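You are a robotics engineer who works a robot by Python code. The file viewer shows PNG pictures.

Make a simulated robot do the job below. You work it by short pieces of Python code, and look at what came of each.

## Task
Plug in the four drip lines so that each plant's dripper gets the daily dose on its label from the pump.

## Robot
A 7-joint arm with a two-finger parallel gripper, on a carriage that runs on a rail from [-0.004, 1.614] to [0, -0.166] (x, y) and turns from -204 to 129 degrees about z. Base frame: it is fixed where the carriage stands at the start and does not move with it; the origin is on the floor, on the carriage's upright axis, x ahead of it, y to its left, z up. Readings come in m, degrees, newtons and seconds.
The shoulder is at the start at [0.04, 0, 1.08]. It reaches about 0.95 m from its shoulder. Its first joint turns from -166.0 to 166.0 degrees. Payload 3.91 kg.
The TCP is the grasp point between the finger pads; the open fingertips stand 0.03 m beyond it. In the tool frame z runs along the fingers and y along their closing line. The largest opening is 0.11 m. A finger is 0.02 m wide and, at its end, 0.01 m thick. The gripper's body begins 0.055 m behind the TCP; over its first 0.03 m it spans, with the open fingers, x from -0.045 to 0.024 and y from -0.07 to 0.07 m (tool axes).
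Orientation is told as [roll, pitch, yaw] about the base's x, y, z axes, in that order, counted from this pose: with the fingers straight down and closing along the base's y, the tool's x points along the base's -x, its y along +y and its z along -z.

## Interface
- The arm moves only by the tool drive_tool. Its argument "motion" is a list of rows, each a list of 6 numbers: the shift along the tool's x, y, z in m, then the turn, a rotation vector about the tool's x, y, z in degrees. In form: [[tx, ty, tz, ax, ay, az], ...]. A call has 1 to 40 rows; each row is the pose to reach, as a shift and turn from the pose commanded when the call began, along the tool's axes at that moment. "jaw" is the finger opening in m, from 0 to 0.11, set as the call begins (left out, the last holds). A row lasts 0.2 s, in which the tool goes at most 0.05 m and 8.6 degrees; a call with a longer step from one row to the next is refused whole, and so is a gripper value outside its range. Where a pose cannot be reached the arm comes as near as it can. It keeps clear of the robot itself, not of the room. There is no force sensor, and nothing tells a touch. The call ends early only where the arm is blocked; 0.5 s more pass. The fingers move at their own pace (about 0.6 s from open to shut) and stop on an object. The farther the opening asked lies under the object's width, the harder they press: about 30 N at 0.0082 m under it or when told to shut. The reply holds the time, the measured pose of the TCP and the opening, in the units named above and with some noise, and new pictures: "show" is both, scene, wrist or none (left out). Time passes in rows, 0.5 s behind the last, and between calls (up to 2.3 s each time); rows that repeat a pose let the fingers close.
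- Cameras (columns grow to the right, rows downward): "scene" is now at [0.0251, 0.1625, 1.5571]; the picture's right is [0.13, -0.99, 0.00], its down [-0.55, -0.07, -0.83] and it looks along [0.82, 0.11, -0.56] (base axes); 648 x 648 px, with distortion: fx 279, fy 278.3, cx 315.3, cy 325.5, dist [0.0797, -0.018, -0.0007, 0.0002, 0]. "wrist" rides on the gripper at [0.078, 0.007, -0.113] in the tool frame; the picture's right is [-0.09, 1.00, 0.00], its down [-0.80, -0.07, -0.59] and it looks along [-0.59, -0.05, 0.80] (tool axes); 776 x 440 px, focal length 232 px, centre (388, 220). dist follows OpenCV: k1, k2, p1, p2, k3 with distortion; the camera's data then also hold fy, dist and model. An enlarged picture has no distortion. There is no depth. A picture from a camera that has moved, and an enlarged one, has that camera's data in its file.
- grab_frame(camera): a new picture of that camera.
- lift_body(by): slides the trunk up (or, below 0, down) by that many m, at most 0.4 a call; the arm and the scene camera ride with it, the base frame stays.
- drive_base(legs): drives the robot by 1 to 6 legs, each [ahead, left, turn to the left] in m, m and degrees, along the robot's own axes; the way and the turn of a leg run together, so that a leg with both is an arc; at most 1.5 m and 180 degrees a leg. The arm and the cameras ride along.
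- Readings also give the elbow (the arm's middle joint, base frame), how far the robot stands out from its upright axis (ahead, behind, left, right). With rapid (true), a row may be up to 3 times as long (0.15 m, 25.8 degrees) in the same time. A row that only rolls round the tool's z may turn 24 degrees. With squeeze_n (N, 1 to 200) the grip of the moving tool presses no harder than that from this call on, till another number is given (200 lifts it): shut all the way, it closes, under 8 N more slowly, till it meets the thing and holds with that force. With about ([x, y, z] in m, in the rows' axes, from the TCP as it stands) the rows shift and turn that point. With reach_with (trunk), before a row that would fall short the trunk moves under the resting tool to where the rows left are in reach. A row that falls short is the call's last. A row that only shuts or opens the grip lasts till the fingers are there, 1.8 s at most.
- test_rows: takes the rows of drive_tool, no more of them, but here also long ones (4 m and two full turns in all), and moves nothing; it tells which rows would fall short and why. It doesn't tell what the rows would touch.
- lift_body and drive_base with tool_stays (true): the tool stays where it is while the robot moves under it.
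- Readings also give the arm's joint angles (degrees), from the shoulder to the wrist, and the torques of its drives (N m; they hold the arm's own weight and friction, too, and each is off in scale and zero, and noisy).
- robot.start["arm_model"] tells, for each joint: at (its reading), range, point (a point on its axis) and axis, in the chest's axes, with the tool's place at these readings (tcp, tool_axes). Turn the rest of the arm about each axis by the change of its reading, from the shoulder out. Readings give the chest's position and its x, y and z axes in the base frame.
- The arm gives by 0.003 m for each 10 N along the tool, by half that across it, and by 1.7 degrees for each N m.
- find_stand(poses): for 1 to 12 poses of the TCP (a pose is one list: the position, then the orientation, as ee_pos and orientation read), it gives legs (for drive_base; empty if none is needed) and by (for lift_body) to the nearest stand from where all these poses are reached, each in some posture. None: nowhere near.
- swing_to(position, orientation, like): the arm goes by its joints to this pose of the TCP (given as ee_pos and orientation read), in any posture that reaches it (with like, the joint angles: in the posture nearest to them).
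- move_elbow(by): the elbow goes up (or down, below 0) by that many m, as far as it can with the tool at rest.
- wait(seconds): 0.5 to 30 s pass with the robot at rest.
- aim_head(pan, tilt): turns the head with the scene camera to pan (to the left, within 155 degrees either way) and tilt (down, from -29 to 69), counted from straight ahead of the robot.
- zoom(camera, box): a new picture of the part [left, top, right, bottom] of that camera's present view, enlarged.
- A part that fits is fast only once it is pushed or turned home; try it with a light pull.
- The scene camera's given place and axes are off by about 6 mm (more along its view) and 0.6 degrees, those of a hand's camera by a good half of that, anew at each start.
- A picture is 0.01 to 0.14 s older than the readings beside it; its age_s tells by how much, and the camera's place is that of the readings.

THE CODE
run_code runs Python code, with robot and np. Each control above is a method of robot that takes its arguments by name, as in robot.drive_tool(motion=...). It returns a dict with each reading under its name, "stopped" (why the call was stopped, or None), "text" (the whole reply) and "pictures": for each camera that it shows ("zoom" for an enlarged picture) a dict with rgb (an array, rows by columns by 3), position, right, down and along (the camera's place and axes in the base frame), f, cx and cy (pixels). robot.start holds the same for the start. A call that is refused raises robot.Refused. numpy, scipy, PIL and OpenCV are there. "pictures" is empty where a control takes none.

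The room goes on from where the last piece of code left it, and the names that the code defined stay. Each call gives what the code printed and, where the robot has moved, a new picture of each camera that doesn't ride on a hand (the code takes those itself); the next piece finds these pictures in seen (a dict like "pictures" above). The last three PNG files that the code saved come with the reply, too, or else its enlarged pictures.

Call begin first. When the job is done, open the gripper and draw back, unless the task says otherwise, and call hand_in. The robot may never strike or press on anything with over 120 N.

Request:
begin()

```text
The code runs in /workdir/runs/start0.
time_s: 0.0
ee_pos: [0.3876, -0.129, 1.137]
orientation: [0.0, 0.0, 0.0]
width: 0.1101
joint angles: [23.6, -1.3, 3.1, 116.5, 0.1, 64.8, -20.5]
joint torques: [1.27, -8.48, -0.78, -8.09, 0.04, -0.12, -0.01]
elbow: [0.0667, -0.0115, 1.4636]
trunk travel left (down, up): [-0.525, 0.065]
robot x, y, heading: [0.0005, -0.0021, -0.0]
stands out: [0.439, 0.209, 1.824, 0.376]
chest position: [0.0008, -0.0006, 1.0795]
chest axes: [[1.0, 0.0, 0.0], [0.0, 1.0, 0.0], [0.0, 0.0, 1.0]]
head pan, tilt: [7.7, 34.0]
at 0 s; pictures: scene
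```

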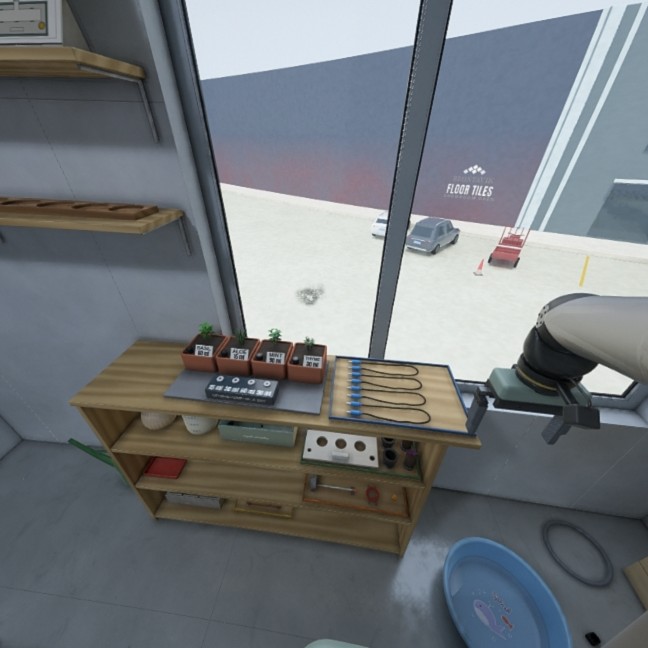

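```python
print(robot.start.keys())
print(robot.start['arm_model'])
from PIL import Image
def sv(p,n): Image.fromarray(p['rgb']).save(n)
r=robot.zoom(camera='scene',box=[170,310,340,430]); sv(r['pictures']['zoom'],'z1.png'); print({k:v for k,v in r['pictures']['zoom'].items() if k!='rgb'}, r['pictures']['zoom']['rgb'].shape)
r=robot.zoom(camera='scene',box=[320,330,480,450]); sv(r['pictures']['zoom'],'z2.png')
r=robot.grab_frame(camera='wrist'); sv(r['pictures']['wrist'],'w.png'); print(r['text'])
```

```text
dict_keys(['stopped', 'text', 'time_s', 'ee_pos', 'orientation', 'width', 'joint angles', 'joint torques', 'elbow', 'trunk travel left (down, up)', 'robot x, y, heading', 'stands out', 'chest position', 'chest axes', 'head pan, tilt', 'pictures', 'arm_model'])
{'at': [23.62, -1.3, 3.11, 116.55, 0.07, 64.75, -20.54], 'range': [[-164.0, 164.0], [-84.0, 118.0], [-147.0, 147.0], [2.0, 147.0], [-164.0, 164.0], [-115.0, 115.0], [-172.0, 172.0]], 'point': [[0.04, 0.0, -0.16], [0.04, 0.0, 0.0], [0.0376, 0.001, 0.114], [0.0675, -0.0098, 0.3808], [0.1802, -0.0519, 0.3658], [0.3875, -0.1296, 0.2614], [0.3875, -0.1296, 0.1914]], 'axis': [[0.0, 0.0, -1.0], [0.4006, 0.9162, 0.0], [-0.0208, 0.0091, 0.9997], [0.3503, 0.9366, -0.0012], [0.847, -0.3173, -0.4265], [0.3508, 0.9364, -0.0001], [0.0, -0.0001, -1.0]], 'slides': [False, False, False, False, False, False, False], 'tcp': [0.3875, -0.1297, 0.0564], 'tool_axes': [[-1.0, -0.0001, 0.0], [-0.0001, 1.0, -0.0001], [0.0, -0.0001, -1.0]]}
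{'position': array([0.0251, 0.1625, 1.5571]), 'right': array([ 0.134, -0.991,  0.   ]), 'down': array([-0.5546, -0.075 , -0.8287]), 'along': array([ 0.8213,  0.1111, -0.5596]), 'f': 1081.3, 'cx': 552.1, 'cy': 153.1, 'age_s': 0.094} (648, 648, 3)
taken
at 0 s; pictures: z1.png, z2.png, w.png
```

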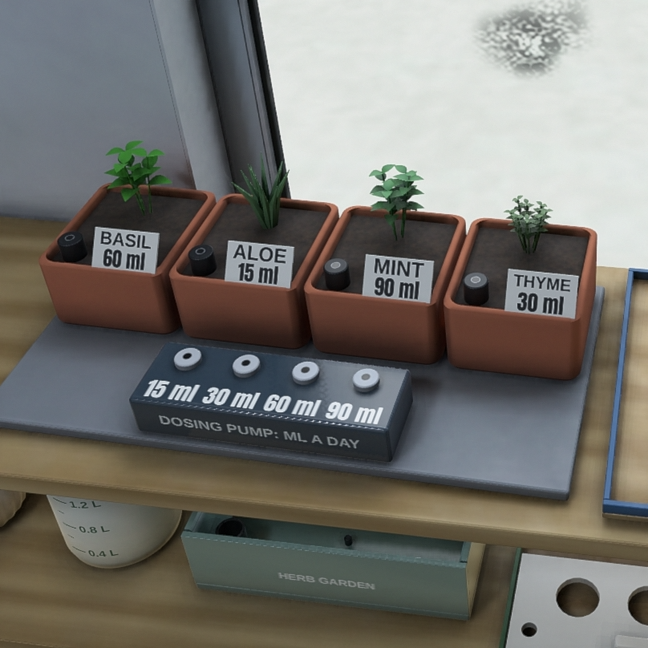

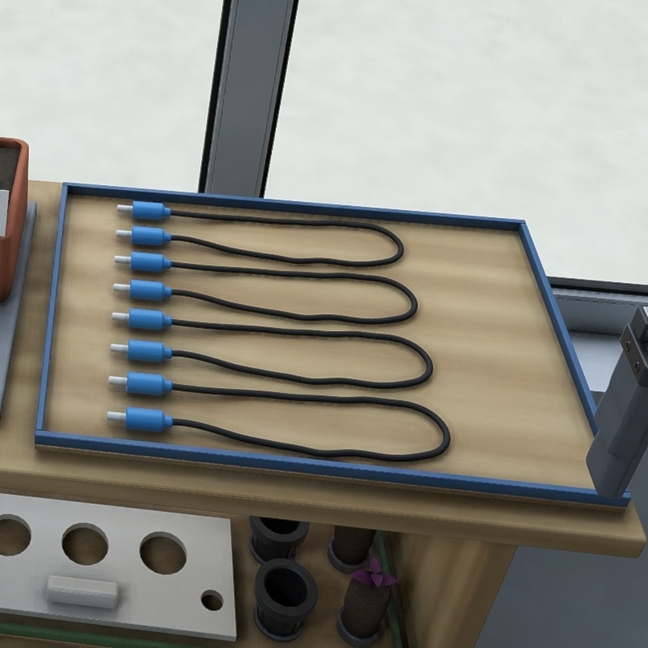

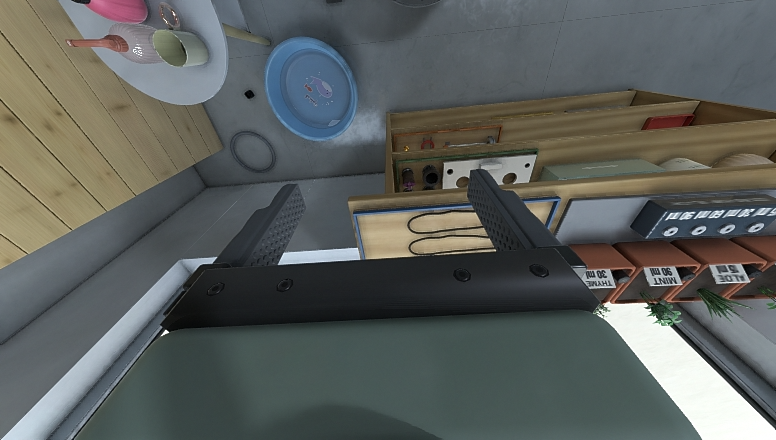

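```python
import cv2
from scipy.spatial.transform import Rotation as Rot
np.set_printoptions(precision=4,suppress=True,linewidth=160)
def ray(p,u,v):
    if p.get('dist') is not None:
        K=np.array([[p['f'],0,p['cx']],[0,p.get('fy',p['f']),p['cy']],[0,0,1.]])
        x,y=cv2.undistortPoints(np.array([[[u,v]]],float),K,np.array(p['dist'],float))[0,0]
    else:
        x=(u-p['cx'])/p['f']; y=(v-p['cy'])/p['f']
    d=np.array(p['along'])+x*np.array(p['right'])+y*np.array(p['down'])
    return np.array(p['position'],float),d/np.linalg.norm(d)
def proj(p,X):
    d=np.array(X)-p['position']; c=np.array([d@p['right'],d@p['down'],d@p['along']])
    if p.get('dist') is not None:
        K=np.array([[p['f'],0,p['cx']],[0,p.get('fy',p['f']),p['cy']],[0,0,1.]])
        return cv2.projectPoints(c[None],np.zeros(3),np.zeros(3),K,np.array(p['dist'],float))[0][0,0]
    return np.array([p['cx']+p['f']*c[0]/c[2],p['cy']+p['f']*c[1]/c[2]])
def tri(rs):
    A=np.zeros((3,3));b=np.zeros(3)
    for o,d in rs:
        M=np.eye(3)-np.outer(d,d);A+=M;b+=M@o
    X=np.linalg.solve(A,b)
    return X,[float(np.linalg.norm(np.cross(X-o,d))) for o,d in rs]
def onz(p,u,v,z):
    o,d=ray(p,u,v); return o+d*(z-o[2])/d[2]
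S0=robot.start['pictures']['scene']; W0=r['pictures']['wrist']
print({k:v for k,v in S0.items() if k!='rgb'});print({k:v for k,v in W0.items() if k!='rgb'})
print(tri([ray(S0,330,421),ray(W0,560,198)]))
print(tri([ray(S0,476,436),ray(W0,353,211)]))
print(tri([ray(S0,266,384),ray(W0,676,229)]))
print(tri([ray(S0,220,378),ray(W0,757,226)]))
```

```text
{'position': array([0.0251, 0.1625, 1.5571]), 'right': array([ 0.134, -0.991,  0.   ]), 'down': array([-0.5546, -0.075 , -0.8287]), 'along': array([ 0.8213,  0.1111, -0.5596]), 'f': 279.0, 'cx': 315.3, 'cy': 325.5, 'fy': 278.3, 'dist': array([ 0.0797, -0.018 , -0.0007,  0.0002,  0.    ]), 'model': 'radial', 'age_s': 0.094}
{'position': array([ 0.3079, -0.1226,  1.2494]), 'right': array([ 0.0885,  0.9961, -0.0009]), 'down': array([ 0.8003, -0.0706,  0.5954]), 'along': array([ 0.593 , -0.0534, -0.8034]), 'f': 232.2, 'cx': 388.0, 'cy': 220.0, 'age_s': 0.105}
(array([0.568 , 0.1915, 0.8536]), [0.0066033786636774845, 0.00660337866367748])
(array([ 0.5815, -0.222 ,  0.8392]), [0.0011312253976519019, 0.0011312253976520743])
(array([0.6356, 0.404 , 0.9006]), [0.00014024556422673299, 0.0001402455642265061])
(array([0.6464, 0.5619, 0.8962]), [0.0007005967355406939, 0.0007005967355407311])
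at 0 s; pictures: none, as the robot has not moved
```

```python
R0=np.array([[-1,0,0],[0,1,0],[0,0,-1.]])
def o2R(o): return Rot.from_euler('xyz',o,degrees=True).as_matrix()@R0
def R2o(R): return Rot.from_matrix(R@R0.T).as_euler('xyz',degrees=True)
last=dict(robot.start)
def upd(r):
    global last
    if 'ee_pos' in r: last=r
    if r.get('stopped'): print('STOPPED',r['stopped'])
    return r
def pose(r=None):
    r=r or last
    return np.array(r['ee_pos'],float),o2R(r['orientation'])
def st():
    print({k:last[k] for k in ['time_s','ee_pos','orientation','width','joint angles','joint torques','elbow','robot x, y, heading','chest position']})
def zs(box,n=None,cam='scene'):
    p=robot.zoom(camera=cam,box=[int(round(b)) for b in box])['pictures']['zoom']
    if n: sv(p,n)
    return p
def zat(X,half,n=None,cam='scene'):
    p=robot.grab_frame(camera=cam)['pictures'][cam]
    u,v=proj(p,X); H,W=p['rgb'].shape[:2]
    hv=half*H/W
    u=np.clip(u,half,W-half); v=np.clip(v,hv,H-hv)
    return zs([u-half,v-hv,u+half,v+hv],n,cam)
A_tray=zat([0.72,0.1,0.85],54); A_pump=zat([0.7,0.48,0.9],70)
r=upd(robot.drive_base(legs=[[0,0.3,0]])); print(r['text'])
r=upd(robot.aim_head(pan=0,tilt=45))
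B_tray=zat([0.72,0.1,0.85],54,'z1.png'); B_pump=zat([0.7,0.48,0.9],80,'z2.png')
```

```text
time_s: 2.2
ee_pos: [0.3874, 0.1712, 1.1371]
orientation: [0.0, 0.0, 0.0]
width: 0.1101
joint angles: [23.6, -1.3, 3.1, 116.5, 0.1, 64.8, -20.5]
joint torques: [1.36, -8.42, -1.09, -8.0, 0.02, -0.11, 0.01]
elbow: [0.0677, 0.2902, 1.4615]
trunk travel left (down, up): [-0.525, 0.065]
robot x, y, heading: [0.0018, 0.2992, 0.0]
stands out: [0.44, 0.209, 1.525, 0.676]
chest position: [-0.0004, 0.3003, 1.0789]
chest axes: [[1.0, 0.0, -0.0001], [0.0, 1.0, -0.0001], [0.0001, 0.0001, 1.0]]
head pan, tilt: [7.7, 34.0]
at 3 s; pictures: scene, z1.png, z2.png
```

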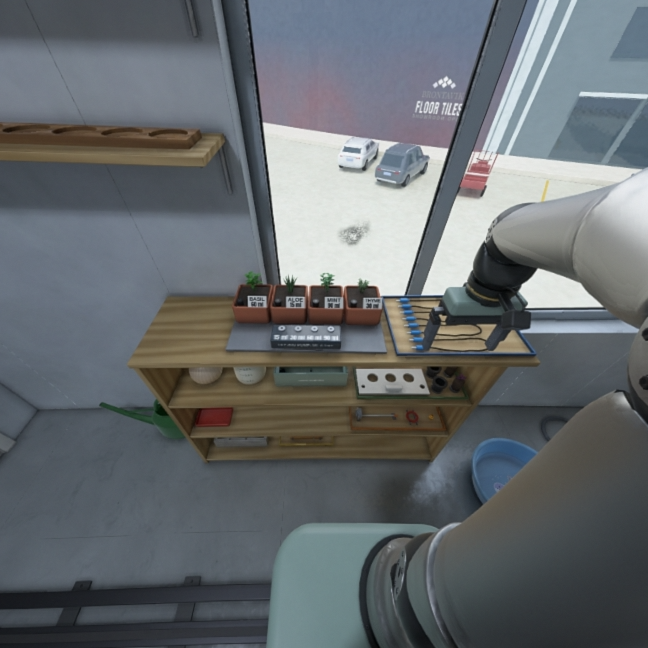

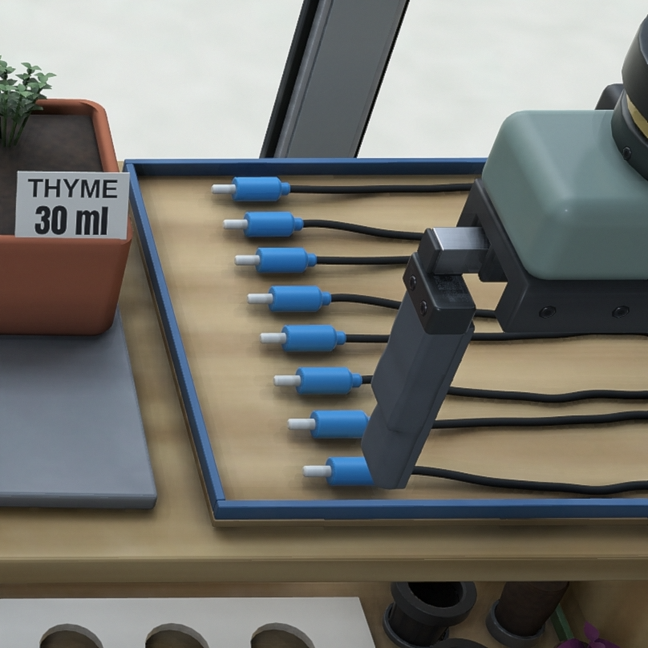

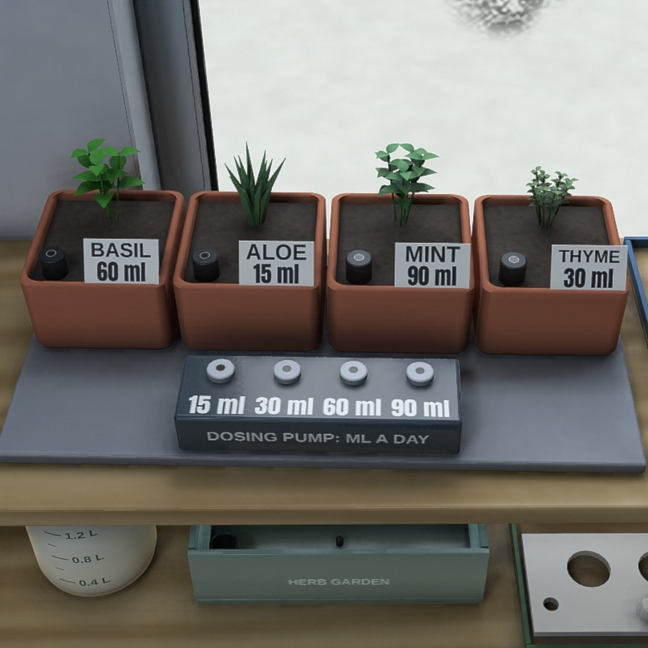

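```python
cmd=[np.array(last['ee_pos'],float),o2R(last['orientation'])]
def rows_for(p0,Rs,wps,v=0.035,w=6.0,minn=1):
    rows=[];pa,Ra=p0,Rs
    for (pb,Rb) in wps:
        pb=np.array(pb,float)
        rv=Rot.from_matrix(Ra.T@Rb).as_rotvec()
        n=int(max(minn,np.ceil(np.linalg.norm(pb-pa)/v),np.ceil(np.degrees(np.linalg.norm(rv))/w)))
        for i in range(1,n+1):
            s=i/n;p=pa+(pb-pa)*s;R=Ra@Rot.from_rotvec(rv*s).as_matrix()
            rows.append((p,R))
        pa,Ra=pb,Rb
    return rows
def rel(p0,Rs,rows):
    return [list(map(float,np.r_[Rs.T@(p-p0),Rot.from_matrix(Rs.T@R).as_rotvec(degrees=True)])) for p,R in rows]
def go(wps,v=0.035,w=6.0,hold=0,**kw):
    global cmd
    rows=rows_for(cmd[0],cmd[1],wps,v,w); rows+= [rows[-1]]*hold
    r=None
    while rows:
        ch,rows=rows[:40],rows[40:]
        r=upd(robot.drive_tool(motion=rel(cmd[0],cmd[1],ch),**kw))
        cmd=[ch[-1][0].copy(),ch[-1][1].copy()]
        p,R=pose()
        e=p-cmd[0]; ea=Rot.from_matrix(R@cmd[1].T).as_rotvec(degrees=True)
        if r.get('stopped') or np.linalg.norm(e)>0.006 or np.linalg.norm(ea)>2.5:
            print('OFF',e,ea,r['text']); 
            if r.get('stopped'): cmd=[p,R]
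            return r
    print('at',np.array(r['ee_pos']),r['orientation'],'w',r['width'],'err mm',np.round(e*1000,1),np.round(ea,2))
    return r
def test(wps):
    rows=rows_for(cmd[0],cmd[1],wps,0.1,20)
    print(robot.test_rows(motion=rel(cmd[0],cmd[1],rows))['text'])
def sync():
    global cmd
    cmd=list(pose())
def wf(n=None):
    p=robot.grab_frame(camera='wrist')['pictures']['wrist']; p['pose']=pose()
    if n: sv(p,n)
    return p
test([([0.70,0.48,1.12],o2R([0,0,0]))])
r=go([([0.70,0.48,1.12],o2R([0,0,0]))]); st()
W1=wf('w.png')
```

```text
every row is in reach
at [0.6986 0.479  1.1186] [0.0, 0.1, 0.0] w 0.1101 err mm [-1.4 -1.  -1.4] [0.  0.1 0. ]
{'time_s': 6.5, 'ee_pos': [0.6986, 0.479, 1.1186], 'orientation': [0.0, 0.1, 0.0], 'width': 0.1101, 'joint angles': [-11.2, 52.7, 12.3, 37.1, -9.8, 90.9, 18.6], 'joint torques': [0.93, -24.59, -0.04, -8.51, 0.02, -0.03, -0.06], 'elbow': [0.3556, 0.3709, 1.2802], 'robot x, y, heading': [-0.0011, 0.3015, -0.1], 'chest position': [-0.0003, 0.3008, 1.0789]}
at 6 s; pictures: scene, w.png
```

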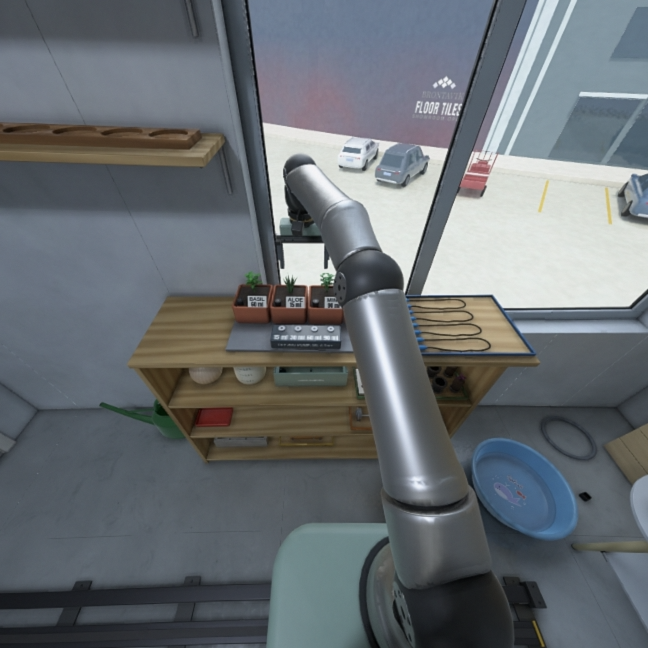

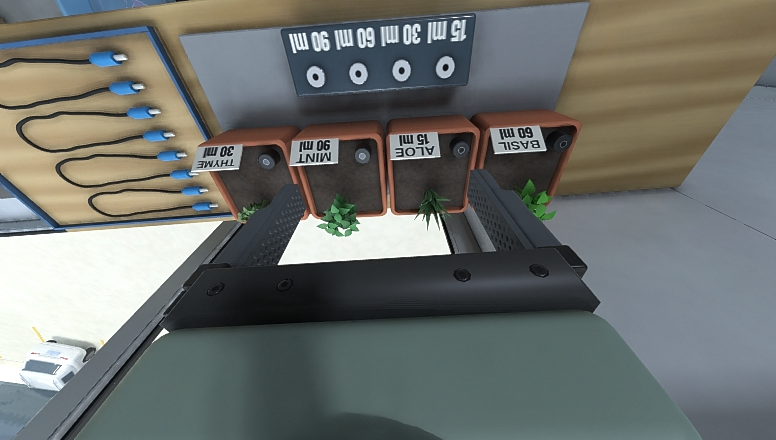

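```python
Z1=zs([290,20,480,128],'z1.png','wrist'); Z2=zs([230,110,400,206],'z2.png','wrist'); Z3=zs([60,30,200,110],'z3.png','wrist')
print({k:v for k,v in Z1.items() if k!='rgb'},Z1['rgb'].shape)
print({k:v for k,v in W1.items() if k!='rgb'})
p,R=W1['pose']; print(R.T@(W1['position']-p), R.T@W1['right'],R.T@W1['down'],R.T@W1['along'])
p,R=np.array(robot.start['ee_pos']),o2R(robot.start['orientation']); print(R.T@(W0['position']-p), R.T@W0['right'],R.T@W0['down'],R.T@W0['along'])
```

```text
{'position': array([0.6195, 0.4856, 1.2317]), 'right': array([0.0891, 0.996 , 0.0001]), 'down': array([ 0.8016, -0.0718,  0.5935]), 'along': array([ 0.5912, -0.0528, -0.8048]), 'f': 945.9, 'cx': 400.2, 'cy': 814.8, 'age_s': 0.093} (440, 776, 3)
{'position': array([0.6195, 0.4856, 1.2317]), 'right': array([0.0891, 0.996 , 0.0001]), 'down': array([ 0.8016, -0.0718,  0.5935]), 'along': array([ 0.5912, -0.0528, -0.8048]), 'f': 232.2, 'cx': 388.0, 'cy': 220.0, 'age_s': 0.093, 'pose': (array([0.6986, 0.479 , 1.1186]), array([[-1.    ,  0.    , -0.0017],
       [ 0.    ,  1.    ,  0.    ],
       [ 0.0017,  0.    , -1.    ]]))}
[ 0.0793  0.0066 -0.113 ] [-0.0891  0.996  -0.0003] [-0.8006 -0.0718 -0.5949] [-0.5926 -0.0528  0.8038]
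[ 0.0797  0.0064 -0.1124] [-0.0885  0.9961  0.0009] [-0.8003 -0.0706 -0.5954] [-0.593  -0.0534  0.8034]
at 6 s; pictures: z1.png, z2.png, z3.png
```

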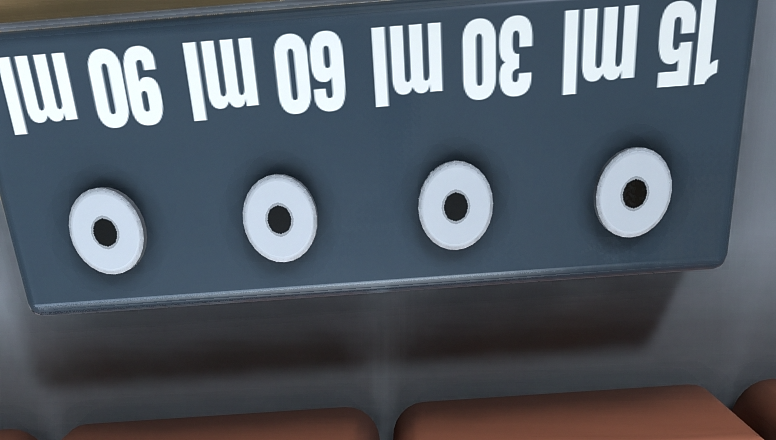

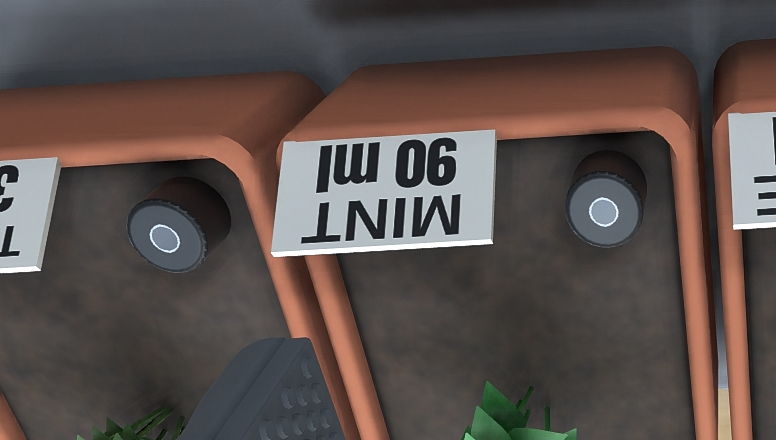

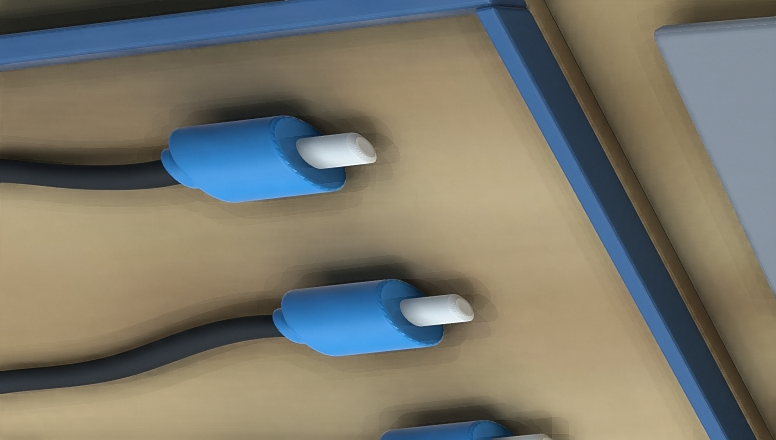

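```python
names=['p90','p60','p30','p15','thyme','mint','aloe','basil']
wpx=[(316,76),(358,73),(401,70),(445,67),(266,162),(362,156),(461,149),(563,144)]
spx=[(420,372),(353,371),(287,370),(220,369),(514,259),(358,257),(205,255),(51,252)]
SK={}
for n,a,b in zip(names,wpx,spx):
    SK[n],e=tri([ray(W1,*a),ray(B_pump,*b)]); print(n,SK[n],e)
def rect(p,C,half=0.02,res=0.0001):
    # top view about C: columns = -y, rows = -x
    n=int(round(2*half/res)); g=(np.arange(n)-(n-1)/2)*res
    Y,X=np.meshgrid(-g,-g); P=np.stack([X+C[0],Y+C[1],np.full_like(X,C[2])],-1)-p['position']
    z=P@p['along']; u=p['cx']+p['f']*(P@p['right'])/z; v=p['cy']+p['f']*(P@p['down'])/z
    return cv2.remap(p['rgb'],(u-0.5).astype('f4'),(v-0.5).astype('f4'),cv2.INTER_LINEAR)
def wz(X,half=65,n=None,base=None):
    p=base or wf(); u,v=proj(p,X)
    if not(5<u<771 and 5<v<435): return None
    hv=half*440/776
    u=np.clip(u,half,776-half); v=np.clip(v,hv,440-hv)
    q=zs([u-half,v-hv,u+half,v+hv],n,'wrist'); q['pose']=pose(); return q
views=[]
def collect():
    b=wf(); d={'base':b}
    for n in names: d[n]=wz(SK[n],base=b)
    views.append(d); return d
def sheet(ds,n):
    Image.fromarray(np.vstack([np.hstack([cv2.resize(rect(d[k],SK[k]),(160,160),interpolation=cv2.INTER_AREA) if d[k] is not None else np.zeros((160,160,3),'u1') for k in names]) for d in ds])).save(n)
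collect()
for P,o in [([0.68,0.40,1.10],[0,0,25]),([0.68,0.58,1.10],[0,0,-25]),([0.66,0.48,1.08],[0,-12,0]),([0.70,0.42,1.12],[20,0,60])]:
    go([(P,o2R(o))],hold=2); collect()
sheet(views,'s.png'); sv(views[-1]['base'],'w.png')
```

```text
p90 [0.6376 0.3995 0.905 ] [0.0021448162182991027, 0.0021448162182989947]
p60 [0.6391 0.4509 0.9043] [0.003039167703489684, 0.0030391677034896066]
p30 [0.641  0.5025 0.9027] [0.003253668765021434, 0.003253668765021274]
p15 [0.6432 0.5553 0.9008] [0.0034954178596299577, 0.0034954178596301555]
thyme [0.7198 0.3232 0.9514] [0.001625726706896916, 0.0016257267068968712]
mint [0.7234 0.4468 0.9503] [0.0032690765283357077, 0.0032690765283354237]
aloe [0.7289 0.5712 0.9453] [0.003476445655962573, 0.0034764456559622527]
basil [0.7366 0.6997 0.9405] [0.003257949598932834, 0.0032579495989332055]
at [0.6777 0.3985 1.0985] [0.0, -0.1, 25.0] w 0.1101 err mm [-2.3 -1.5 -1.5] [ 0.04 -0.09  0.  ]
at [0.68   0.5794 1.0995] [0.1, 0.4, -25.0] w 0.1101 err mm [ 0.  -0.6 -0.5] [ 0.26  0.32 -0.  ]
at [0.6585 0.4779 1.08  ] [0.2, -12.1, 0.2] w 0.1101 err mm [-1.5 -2.1  0. ] [ 0.2  -0.1   0.24]
OFF [-0.0053  0.0064 -0.0065] [-1.1688 -2.8297 -7.5139] time_s: 14.6
ee_pos: [0.6947, 0.4264, 1.1135]
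orientation: [17.0, -0.6, 52.5]
width: 0.1101
joint angles: [-5.0, 66.9, 21.8, 10.9, -6.7, 113.8, -39.0]
joint torques: [0.84, -26.79, -0.15, -7.26, 0.37, 0.13, 0.06]
elbow: [0.4008, 0.3471, 1.1948]
out of reach, approached as far as the arm can: row 10 (row 10: joint 6 at its end (1 is at the shoulder); short by 0.003 m and 2.0 degrees)
joints allow a turn about the tool's z of: [210.0, -130.0]
trunk travel left (down, up): [-0.525, 0.065]
robot x, y, heading: [-0.0012, 0.3015, -0.1]
stands out: [0.795, 0.209, 1.524, 0.677]
chest position: [-0.0014, 0.2987, 1.078]
chest axes: [[1.0, 0.0, -0.0002], [0.0, 1.0, 0.0], [0.0002, 0.0, 1.0]]
head pan, tilt: [0.0, 45.0]
at 15 s; pictures: scene, s.png, w.png
```

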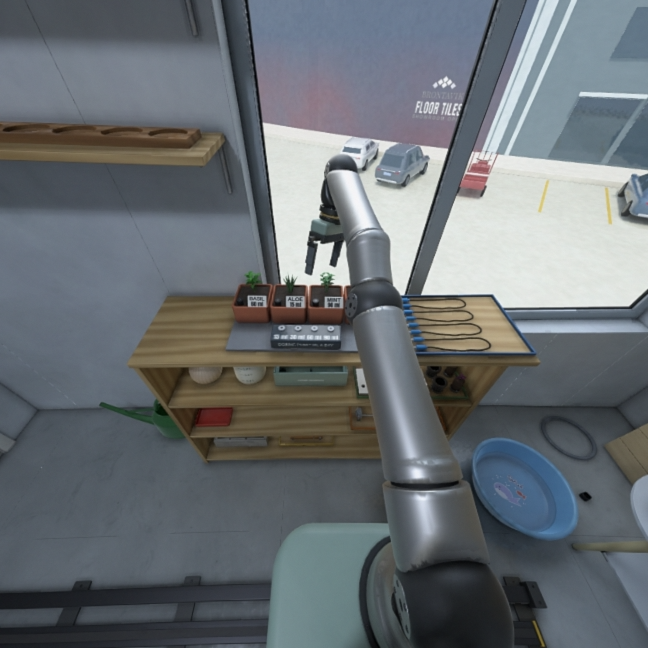

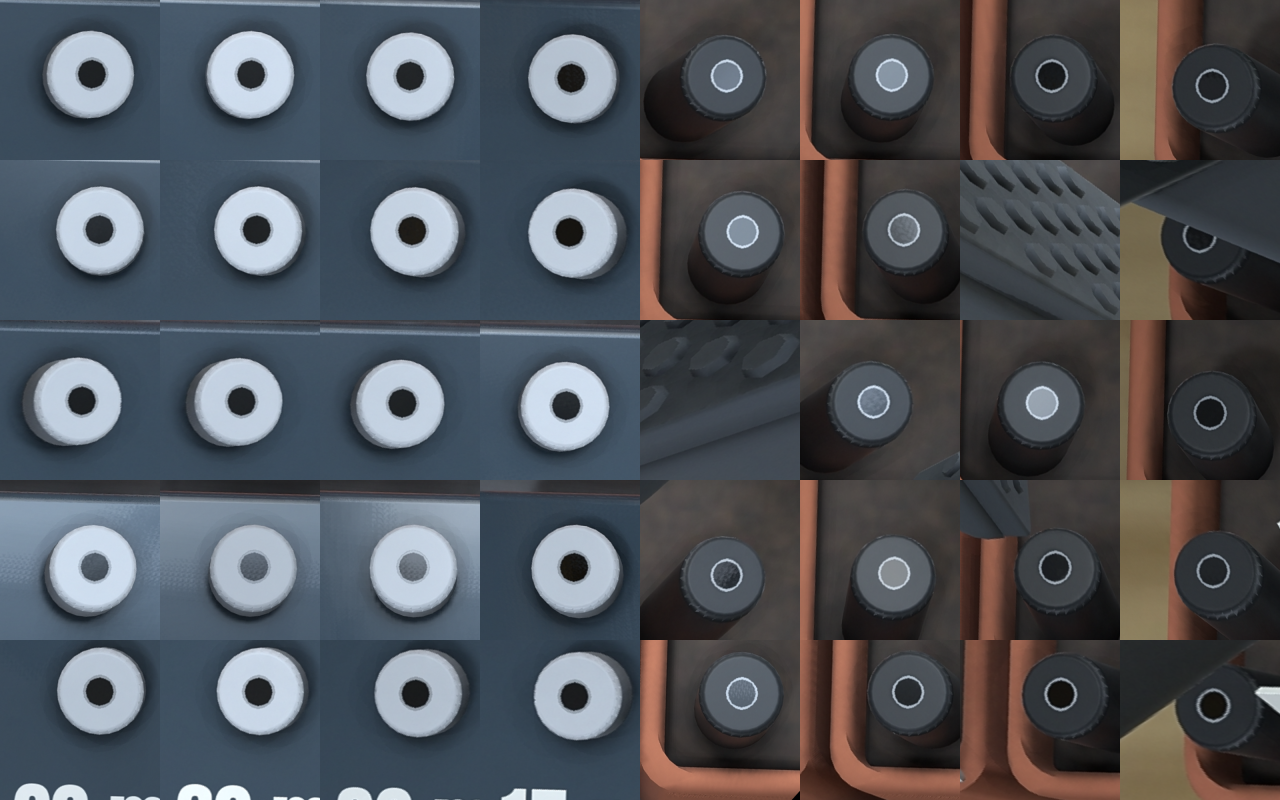

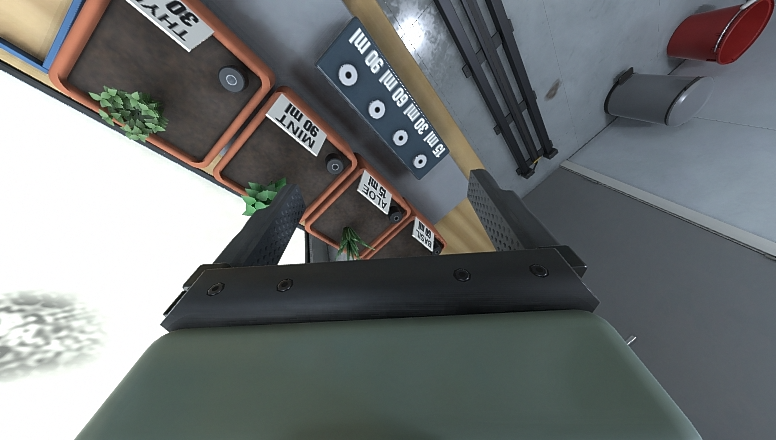

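```python
sync()
for P,o in [([0.62,0.38,1.08],[0,-20,-10]),([0.60,0.48,1.04],[0,-45,0]),([0.62,0.60,1.05],[0,-35,10]),([0.60,0.36,1.04],[0,-40,25]),([0.62,0.56,1.05],[0,-30,-30])]:
    go([(P,o2R(o))],hold=2); collect()
sheet(views[5:],'s.png'); sv(views[6]['base'],'w.png'); st()
```

```text
at [0.6188 0.3788 1.0803] [-0.3, -19.8, -9.5] w 0.1101 err mm [-1.2 -1.2  0.3] [-0.24  0.24  0.4 ]
at [0.5987 0.4789 1.0406] [-0.3, -44.8, 0.3] w 0.1101 err mm [-1.3 -1.1  0.6] [-0.21  0.2   0.09]
at [0.6179 0.5997 1.05  ] [-0.3, -34.7, 10.1] w 0.1101 err mm [-2.1 -0.3  0. ] [-0.29  0.25 -0.07]
at [0.5982 0.358  1.0414] [0.1, -39.8, 25.1] w 0.1101 err mm [-1.8 -2.   1.4] [-0.02  0.21  0.16]
at [0.6186 0.5584 1.0492] [-0.2, -29.9, -29.7] w 0.1101 err mm [-1.4 -1.6 -0.8] [-0.1   0.17  0.2 ]
{'time_s': 25.7, 'ee_pos': [0.6186, 0.5584, 1.0492], 'orientation': [-0.2, -29.9, -29.7], 'width': 0.1101, 'joint angles': [-37.8, 35.0, -8.2, 84.4, -28.6, 49.8, 78.1], 'joint torques': [1.3, -20.49, -1.67, -7.87, -0.41, -0.32, -0.03], 'elbow': [0.2391, 0.4509, 1.3677], 'robot x, y, heading': [-0.0011, 0.3015, -0.1], 'chest position': [-0.0005, 0.3017, 1.0806]}
at 26 s; pictures: scene, s.png, w.png
```

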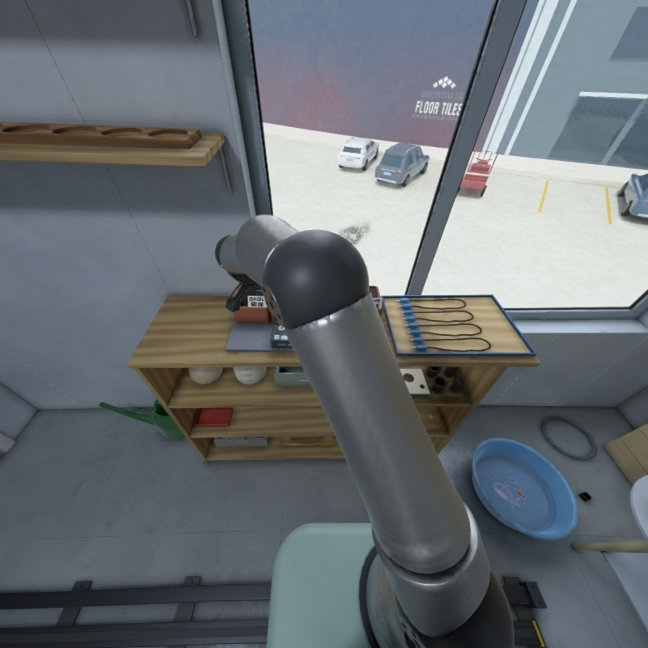

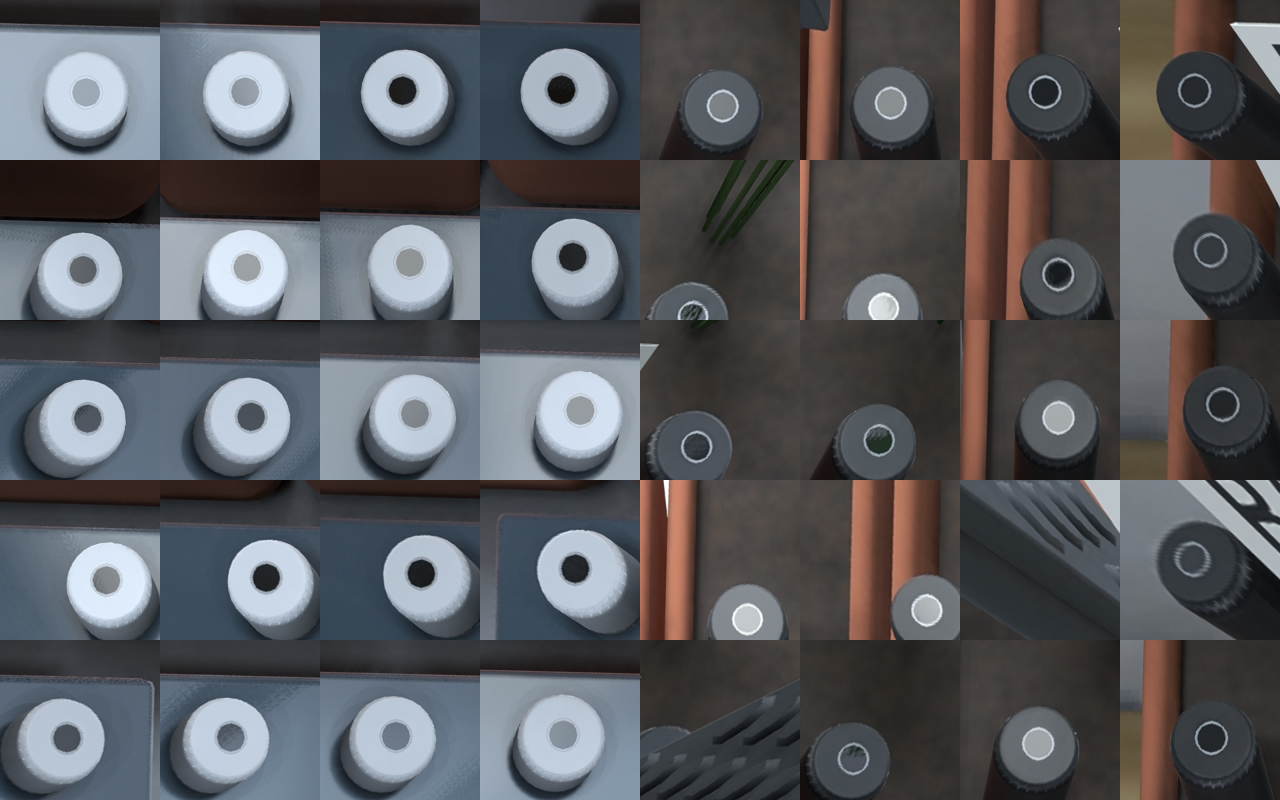

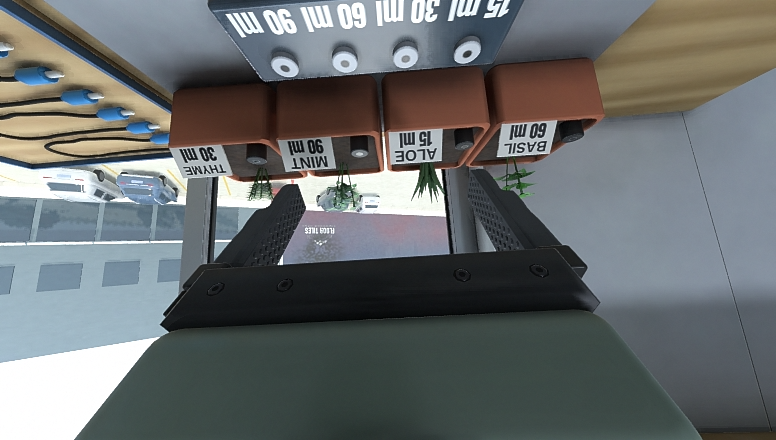

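```python
from scipy.optimize import least_squares, minimize
from scipy.ndimage import gaussian_filter, map_coordinates
man=[[(92,74),(251,74),(410,75),(571,78),(727,75),(892,74),(1052,75),(1213,86)],
[(99,230),(257,229),(412,230),(570,231),(743,232),(904,229),None,None],
[(82,400),(241,401),(402,403),(566,405),None,(874,402),(1042,402),(1210,412)],
[(94,567),(254,567),(413,567),(574,567),(727,575),(894,573),(1055,567),(1213,571)],
[(100,691),(259,692),(415,693),(574,696),(742,693),(908,692),(1061,694),(1214,705)],
[(86,92),(245,91),(402,90),(561,90),(723,106),(891,103),(1045,92),(1194,90)],
[(83,270),(247,267),(410,263),(572,257),None,None,(1058,274),(1210,249)],
[(87,418),(251,416),(415,413),(580,411),(696,447),(879,440),(1058,418),(1222,404)],
[(106,580),(266,578),(421,573),(575,568),(747,619),(927,610),None,None],
[(67,737),(231,737),(396,736),(561,736),None,(853,759),(1038,744),(1211,738)]]
def refine(p,C,half=0.008,res=0.0001,r0=30,r1=46):
    im=gaussian_filter(rect(p,C,half,res).astype(float).mean(2),1.2); n=im.shape[0]; c=(n-1)/2
    th=np.linspace(0,2*np.pi,72,endpoint=False); rr=np.arange(r0,r1+1.)
    def f(x):
        a=map_coordinates(im,[c+x[1]+rr[:,None]*np.sin(th),c+x[0]+rr[:,None]*np.cos(th)],order=1)
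        g=np.diff(a,axis=0).mean(1); return -(g**2).sum()
    b=min(((f([i,j]),i,j) for i in range(-6,7,2) for j in range(-6,7,2)))
    x=minimize(f,b[1:],method='Nelder-Mead',options=dict(initial_simplex=np.array([b[1:],[b[1]+1,b[2]],[b[1],b[2]+1]],float),xatol=0.05)).x
    return np.array(C)+[-x[1]*res,-x[0]*res,0]
obs=[]
for i,row in enumerate(man):
    for j,m in enumerate(row):
        if m is None: continue
        k=names[j]; du=(m[0]-160*j-79.5)*0.00025; dv=(m[1]%160-79.5)*0.00025
        p=views[i][k]; C=refine(p,SK[k]+[-dv,-du,0])
        d=C-p['position']; c=np.array([d@p['right'],d@p['down'],d@p['along']])
        obs.append((i,j,c/np.linalg.norm(c)))
def camR(p): 
    M=np.c_[p['right'],p['down'],p['along']]; U,_,V=np.linalg.svd(M); return U@V
for d in views:
    b=d['base']; p,R=b['pose']; print(R.T@(b['position']-p), Rot.from_matrix(R.T@camR(b)).as_rotvec(degrees=True), max(np.abs(d[k]['position']-b['position']).max() for k in names if d[k] is not None))
def resid(x,pr=True):
    dt,dr=x[:3],x[3:6]; P=x[6:30].reshape(8,3); E=x[30:].reshape(-1,6); out=[]
    for i,j,c in obs:
        b=views[i]['base']; Rc=camR(b); o=b['position']+Rc@dt+E[i,:3]; Rc=Rc@Rot.from_rotvec(dr+E[i,3:]).as_matrix()
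        q=Rc.T@(P[j]-o); q/=np.linalg.norm(q); out+=list((q-c)/0.0004)
    return np.r_[out,dt/0.004,dr/0.007,(E[:,:3]/0.0005).ravel(),(E[:,3:]/0.001).ravel()]
x0=np.r_[np.zeros(6),np.array([SK[k] for k in names]).ravel(),np.zeros(6*len(views))]
s=least_squares(resid,x0,x_scale=0.001,loss='soft_l1'); x=s.x
cov=np.linalg.inv(s.jac.T@s.jac); sd=np.sqrt(np.diag(cov))
print('dt',x[:3],sd[:3],'dr',np.degrees(x[3:6]),np.degrees(sd[3:6])); print(np.c_[x[6:30].reshape(8,3),sd[6:30].reshape(8,3)]); print(np.std(resid(x)[:3*len(obs)]))
E=x[30:].reshape(-1,6); print(np.c_[E[:,:3]*1000,np.degrees(E[:,3:])])
```

```text
[ 0.0793  0.0066 -0.113 ] [-27.6279 -30.1855  91.5576] 0.0
[ 0.0781  0.0066 -0.1141] [-27.5647 -30.1962  91.5485] 0.0
[ 0.0794  0.0065 -0.1118] [-27.6068 -30.1928  91.5373] 0.0
[ 0.0788  0.0068 -0.1128] [-27.4529 -30.1566  91.5251] 0.0
[ 0.0784  0.0071 -0.1136] [-27.4827 -30.1464  91.6088] 0.0
[ 0.0797  0.0081 -0.1146] [-27.6398 -30.2069  91.5878] 0.0
[ 0.0796  0.0075 -0.1134] [-27.5569 -30.1788  91.5173] 0.0
[ 0.0789  0.0059 -0.1137] [-27.6382 -30.1143  91.5769] 0.0
[ 0.0786  0.0088 -0.1133] [-27.4473 -30.1221  91.4755] 0.0
[ 0.078   0.0066 -0.1137] [-27.3762 -30.175   91.5799] 0.0
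dt [ 0.0037 -0.0017  0.0077] [0.0008 0.0008 0.001 ] dr [ 0.2295  0.0415 -0.0161] [0.0763 0.0832 0.0768]
[[0.6407 0.4001 0.8977 0.0006 0.0007 0.0009]
 [0.642  0.4519 0.8977 0.0006 0.0007 0.0008]
 [0.6434 0.5037 0.8977 0.0006 0.0007 0.0008]
 [0.6448 0.5554 0.8977 0.0006 0.0007 0.0008]
 [0.7243 0.3226 0.9395 0.0006 0.0008 0.0009]
 [0.7277 0.4471 0.9395 0.0005 0.0007 0.0008]
 [0.731  0.5716 0.9394 0.0005 0.0007 0.0008]
 [0.7344 0.696  0.9393 0.0006 0.001  0.0009]]
0.1314710875589703
[[-0.4911  0.0369  0.3306  0.0244 -0.0055 -0.0071]
 [ 0.1196  1.1462 -0.8755 -0.0053  0.0294 -0.0106]
 [-0.0474 -1.4554  0.0682 -0.0095 -0.0626  0.0586]
 [ 0.6331  0.5743 -0.0033 -0.0249  0.0363  0.0367]
 [-0.6089 -0.2436  0.5479  0.0038  0.0742 -0.022 ]
 [ 0.4437 -0.2621 -0.1458 -0.0109 -0.0745 -0.0082]
 [-0.3544 -0.1609 -0.1433  0.0174  0.0172 -0.0166]
 [ 0.26    0.1656 -0.4797  0.0226  0.0355 -0.0168]
 [ 0.7575 -0.2907 -0.0816  0.0011 -0.0239 -0.0112]
 [-0.7463  0.3731  0.8373 -0.013  -0.0399  0.0178]]
at 26 s; pictures: none, as the robot has not moved
```

```python
HE_t,HE_r=x[:3].copy(),x[3:6].copy()
for j,k in enumerate(names): SK[k]=x[6+3*j:9+3*j].copy()
def fixw(p):
    q=dict(p); Rc=camR(p); q['position']=p['position']+Rc@HE_t; Rc=Rc@Rot.from_rotvec(HE_r).as_matrix()
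    q['right'],q['down'],q['along']=Rc.T; return q
for i in range(6):
    r=upd(robot.wait(seconds=0.5)); p=wf(); print(r['ee_pos'],r['orientation'],p['position'],p['along'],r['joint angles'],r['joint torques'])
print(cmd[0])
```

```text
[0.6186, 0.5585, 1.0491] [-0.2, -29.9, -29.7] [0.5131 0.6263 1.1087] [ 0.7664 -0.5011 -0.4019] [-37.7, 34.9, -8.1, 84.5, -28.6, 49.7, 78.0] [1.27, -20.24, -1.95, -7.97, -0.38, -0.35, -0.02]
[0.6186, 0.5585, 1.0491] [-0.2, -29.9, -29.7] [0.5131 0.6262 1.1087] [ 0.7666 -0.5008 -0.4019] [-37.7, 34.9, -8.1, 84.5, -28.6, 49.6, 78.0] [1.14, -20.0, -1.96, -8.15, -0.38, -0.26, 0.0]
[0.6186, 0.5585, 1.049] [-0.2, -29.9, -29.7] [0.5131 0.6262 1.1087] [ 0.7666 -0.5008 -0.4019] [-37.7, 34.9, -8.1, 84.5, -28.6, 49.6, 78.0] [1.08, -19.85, -2.13, -8.12, -0.41, -0.28, 0.03]
[0.6186, 0.5585, 1.049] [-0.2, -29.9, -29.7] [0.5131 0.6262 1.1087] [ 0.7666 -0.5008 -0.4019] [-37.7, 34.9, -8.1, 84.5, -28.6, 49.6, 78.0] [0.95, -19.98, -1.96, -8.05, -0.41, -0.25, 0.01]
[0.6186, 0.5585, 1.049] [-0.2, -29.9, -29.7] [0.5131 0.6262 1.1087] [ 0.7666 -0.5008 -0.4019] [-37.7, 34.9, -8.1, 84.5, -28.6, 49.6, 78.0] [1.19, -20.01, -2.04, -8.02, -0.4, -0.3, 0.03]
[0.6186, 0.5585, 1.049] [-0.2, -29.9, -29.7] [0.5131 0.6262 1.1087] [ 0.7666 -0.5008 -0.4019] [-37.7, 34.9, -8.1, 84.5, -28.6, 49.6, 78.0] [1.17, -19.89, -2.09, -8.27, -0.39, -0.26, -0.02]
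[0.62 0.56 1.05]
at 29 s; pictures: scene
```

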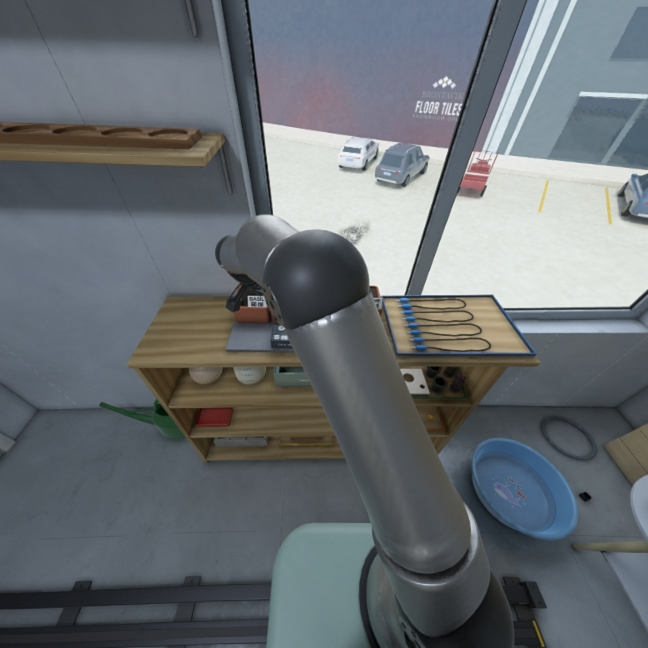

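```python
cm=[([0.70,0.48,1.12],[0,0,0]),([0.68,0.40,1.10],[0,0,25]),([0.68,0.58,1.10],[0,0,-25]),([0.66,0.48,1.08],[0,-12,0]),None,([0.62,0.38,1.08],[0,-20,-10]),([0.60,0.48,1.04],[0,-45,0]),([0.62,0.60,1.05],[0,-35,10]),([0.60,0.36,1.04],[0,-40,25]),([0.62,0.56,1.05],[0,-30,-30])]
T_t=np.mean([d['base']['pose'][1].T@(d['base']['position']-d['base']['pose'][0]) for d in views],0)
T_R=Rot.from_matrix([d['base']['pose'][1].T@camR(d['base']) for d in views]).mean().as_matrix()
def fitsrc(src):
    def rs(x):
        dt,dr=x[:3],x[3:6]; P=x[6:30].reshape(8,3); E=x[30:].reshape(-1,6); out=[]
        for i,j,c in obs:
            o,Rc=src[i]; o=o+Rc@dt+E[i,:3]; Rc=Rc@Rot.from_rotvec(dr+E[i,3:]).as_matrix()
            q=Rc.T@(P[j]-o); q/=np.linalg.norm(q); out+=list((q-c)/0.0001)
        return np.r_[out,dt/0.006,dr/0.007,(E[:,:3]/0.0005).ravel(),(E[:,3:]/0.001).ravel()]
    s=least_squares(rs,x,x_scale=0.001,loss='soft_l1'); y=s.x; E=y[30:].reshape(-1,6)
    print('dt',y[:3],'dr',np.degrees(y[3:6]),'rmsE',E[:,:3].std()*1000,np.degrees(E[:,3:]).std(),'res',np.std(rs(y)[:3*len(obs)])); print(y[6:30].reshape(8,3)[[0,3,4,7]]); return y
sa=[(d['base']['position'],camR(d['base'])) for d in views]
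sb=[(d['base']['pose'][0]+d['base']['pose'][1]@T_t,d['base']['pose'][1]@T_R) for d in views]
sc=[((a[0]+b[0])/2,Rot.from_matrix([a[1],b[1]]).mean().as_matrix()) for a,b in zip(sa,sb)]
ya=fitsrc(sa);yb=fitsrc(sb);yc=fitsrc(sc); print(T_t)
```

```text
dt [ 0.0034 -0.0021  0.0078] dr [ 0.2027  0.0622 -0.0065] rmsE 0.5848719273573143 0.04509626609504593 res 0.16161688232643284
[[0.6407 0.3999 0.8974]
 [0.6448 0.5552 0.8974]
 [0.7243 0.3225 0.9393]
 [0.7343 0.6958 0.9392]]
dt [ 0.0026 -0.0011  0.0056] dr [ 0.2505  0.1504 -0.0207] rmsE 0.6371967991078186 0.054610987294425144 res 0.15890549037519672
[[0.6406 0.3985 0.8968]
 [0.6446 0.5554 0.8969]
 [0.7252 0.3204 0.939 ]
 [0.7348 0.6975 0.9391]]
dt [ 0.003  -0.0014  0.0067] dr [ 0.2239  0.1081 -0.0056] rmsE 0.5408249194603697 0.044504684736179495 res 0.15789305820460317
[[0.6407 0.3991 0.8973]
 [0.6448 0.5552 0.8973]
 [0.7248 0.3213 0.9393]
 [0.7346 0.6966 0.9393]]
[ 0.0789  0.0071 -0.1134]
at 29 s; pictures: none, as the robot has not moved
```

```python
HE_t,HE_r=yc[:3].copy(),yc[3:6].copy()
for j,k in enumerate(names): SK[k]=yc[6+3*j:9+3*j].copy()
def fixw(p):
    q=dict(p); P,R=p['pose']
    o=(p['position']+P+R@T_t)/2; Rc=Rot.from_matrix([camR(p),R@T_R]).mean().as_matrix()
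    q['position']=o+Rc@HE_t; Rc=Rc@Rot.from_rotvec(HE_r).as_matrix()
    q['right'],q['down'],q['along']=Rc.T; return q
CT_t=T_t+T_R@HE_t; CT_R=T_R@Rot.from_rotvec(HE_r).as_matrix(); print(CT_t,CT_R)
def Rpick(az,a):
    # az: heading of the pin (deg from +x), a: lean of the tool
    h=np.array([np.cos(np.radians(az)),np.sin(np.radians(az)),0]); up=np.array([0,0,1.]); a=np.radians(a)
    z=h*np.sin(a)-up*np.cos(a); xx=h*np.cos(a)+up*np.sin(a); return np.c_[xx,np.cross(z,xx),z]
def Rins(az,a):
    # az: heading in which the fingers point
    h=np.array([np.cos(np.radians(az)),np.sin(np.radians(az)),0]); up=np.array([0,0,1.]); a=np.radians(a)
    z=h*np.cos(a)-up*np.sin(a); xx=-h*np.sin(a)-up*np.cos(a); return np.c_[xx,np.cross(z,xx),z]
go([([0.60,0.3,1.10],o2R([0,0,0]))])
r=upd(robot.drive_base(legs=[[0,-0.2,0]])); sync(); st()
go([([0.70,0.10,1.02],o2R([0,0,0]))],hold=2)
T1=fixw(wf('w.png'))
test([([0.70,0.10,1.02],Rpick(90,20)),([0.61,0.11,0.87],Rpick(90,45)),([0.85,0.11,0.87],Rpick(90,45))])
```

```text
[ 0.0758  0.0097 -0.1072] [[-0.0879 -0.8036 -0.5887]
 [ 0.9961 -0.0714 -0.0512]
 [-0.0009 -0.5909  0.8068]]
at [0.5996 0.2993 1.1023] [-0.2, 0.3, 0.2] w 0.1101 err mm [-0.4 -0.7  2.3] [-0.2  0.3  0.2]
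{'time_s': 32.5, 'ee_pos': [0.5994, 0.0993, 1.101], 'orientation': [0.0, 0.4, 0.1], 'width': 0.1101, 'joint angles': [4.8, 27.9, 6.7, 82.9, -3.5, 69.7, 2.3], 'joint torques': [1.07, -18.02, -0.54, -8.12, -0.01, -0.14, 0.02], 'elbow': [0.2553, 0.0887, 1.4007], 'robot x, y, heading': [-0.0002, 0.102, 0.1], 'chest position': [0.0007, 0.1004, 1.0808]}
at [0.6996 0.1012 1.0209] [-0.1, 0.1, 0.2] w 0.1101 err mm [-0.4  1.2  0.9] [-0.1  0.1  0.2]
would fall short: row 10 (row 10: the arm is stretched; short by 0.082 m and 0.0 degrees; no clear posture reaches the last pose from here; with reach_with the robot looks for a place from which the rows are in reach)
at 35 s; pictures: scene, w.png
```

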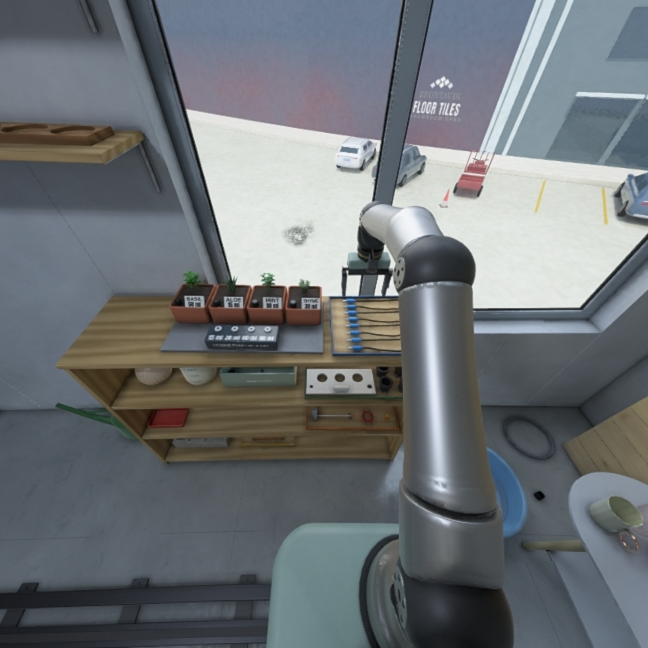

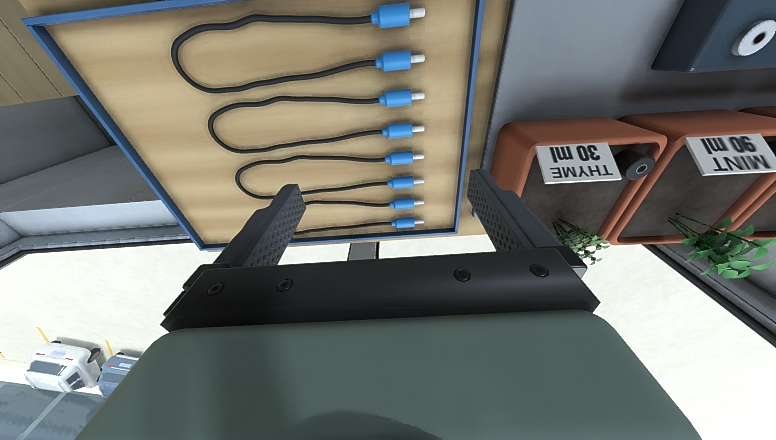

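```python
def wzb(box,n=None):
    q=zs(box,n,'wrist'); q['pose']=pose(); return fixw(q)
TA=wzb([310,0,490,102],'z1.png'); TA2=wzb([280,110,510,240],'z2.png')
go([([0.62,0.12,1.00],Rpick(90,30))],hold=2); st()
T2=fixw(wf('w.png'))
```

```text
at [0.6204 0.1198 1.0007] [0.1, 29.8, -89.9] w 0.1101 err mm [ 0.4 -0.2  0.7] [-0.2  -0.09  0.05]
{'time_s': 38.5, 'ee_pos': [0.6204, 0.1198, 1.0007], 'orientation': [0.1, 29.8, -89.9], 'width': 0.1101, 'joint angles': [8.5, 38.9, 0.7, 85.7, 32.7, 64.0, 65.0], 'joint torques': [0.82, -20.47, -0.44, -7.73, 0.44, 0.2, 0.04], 'elbow': [0.3073, 0.0636, 1.353], 'robot x, y, heading': [0.003, 0.0992, -0.0], 'chest position': [0.0008, 0.1, 1.0802]}
at 39 s; pictures: scene, z1.png, z2.png, w.png
```

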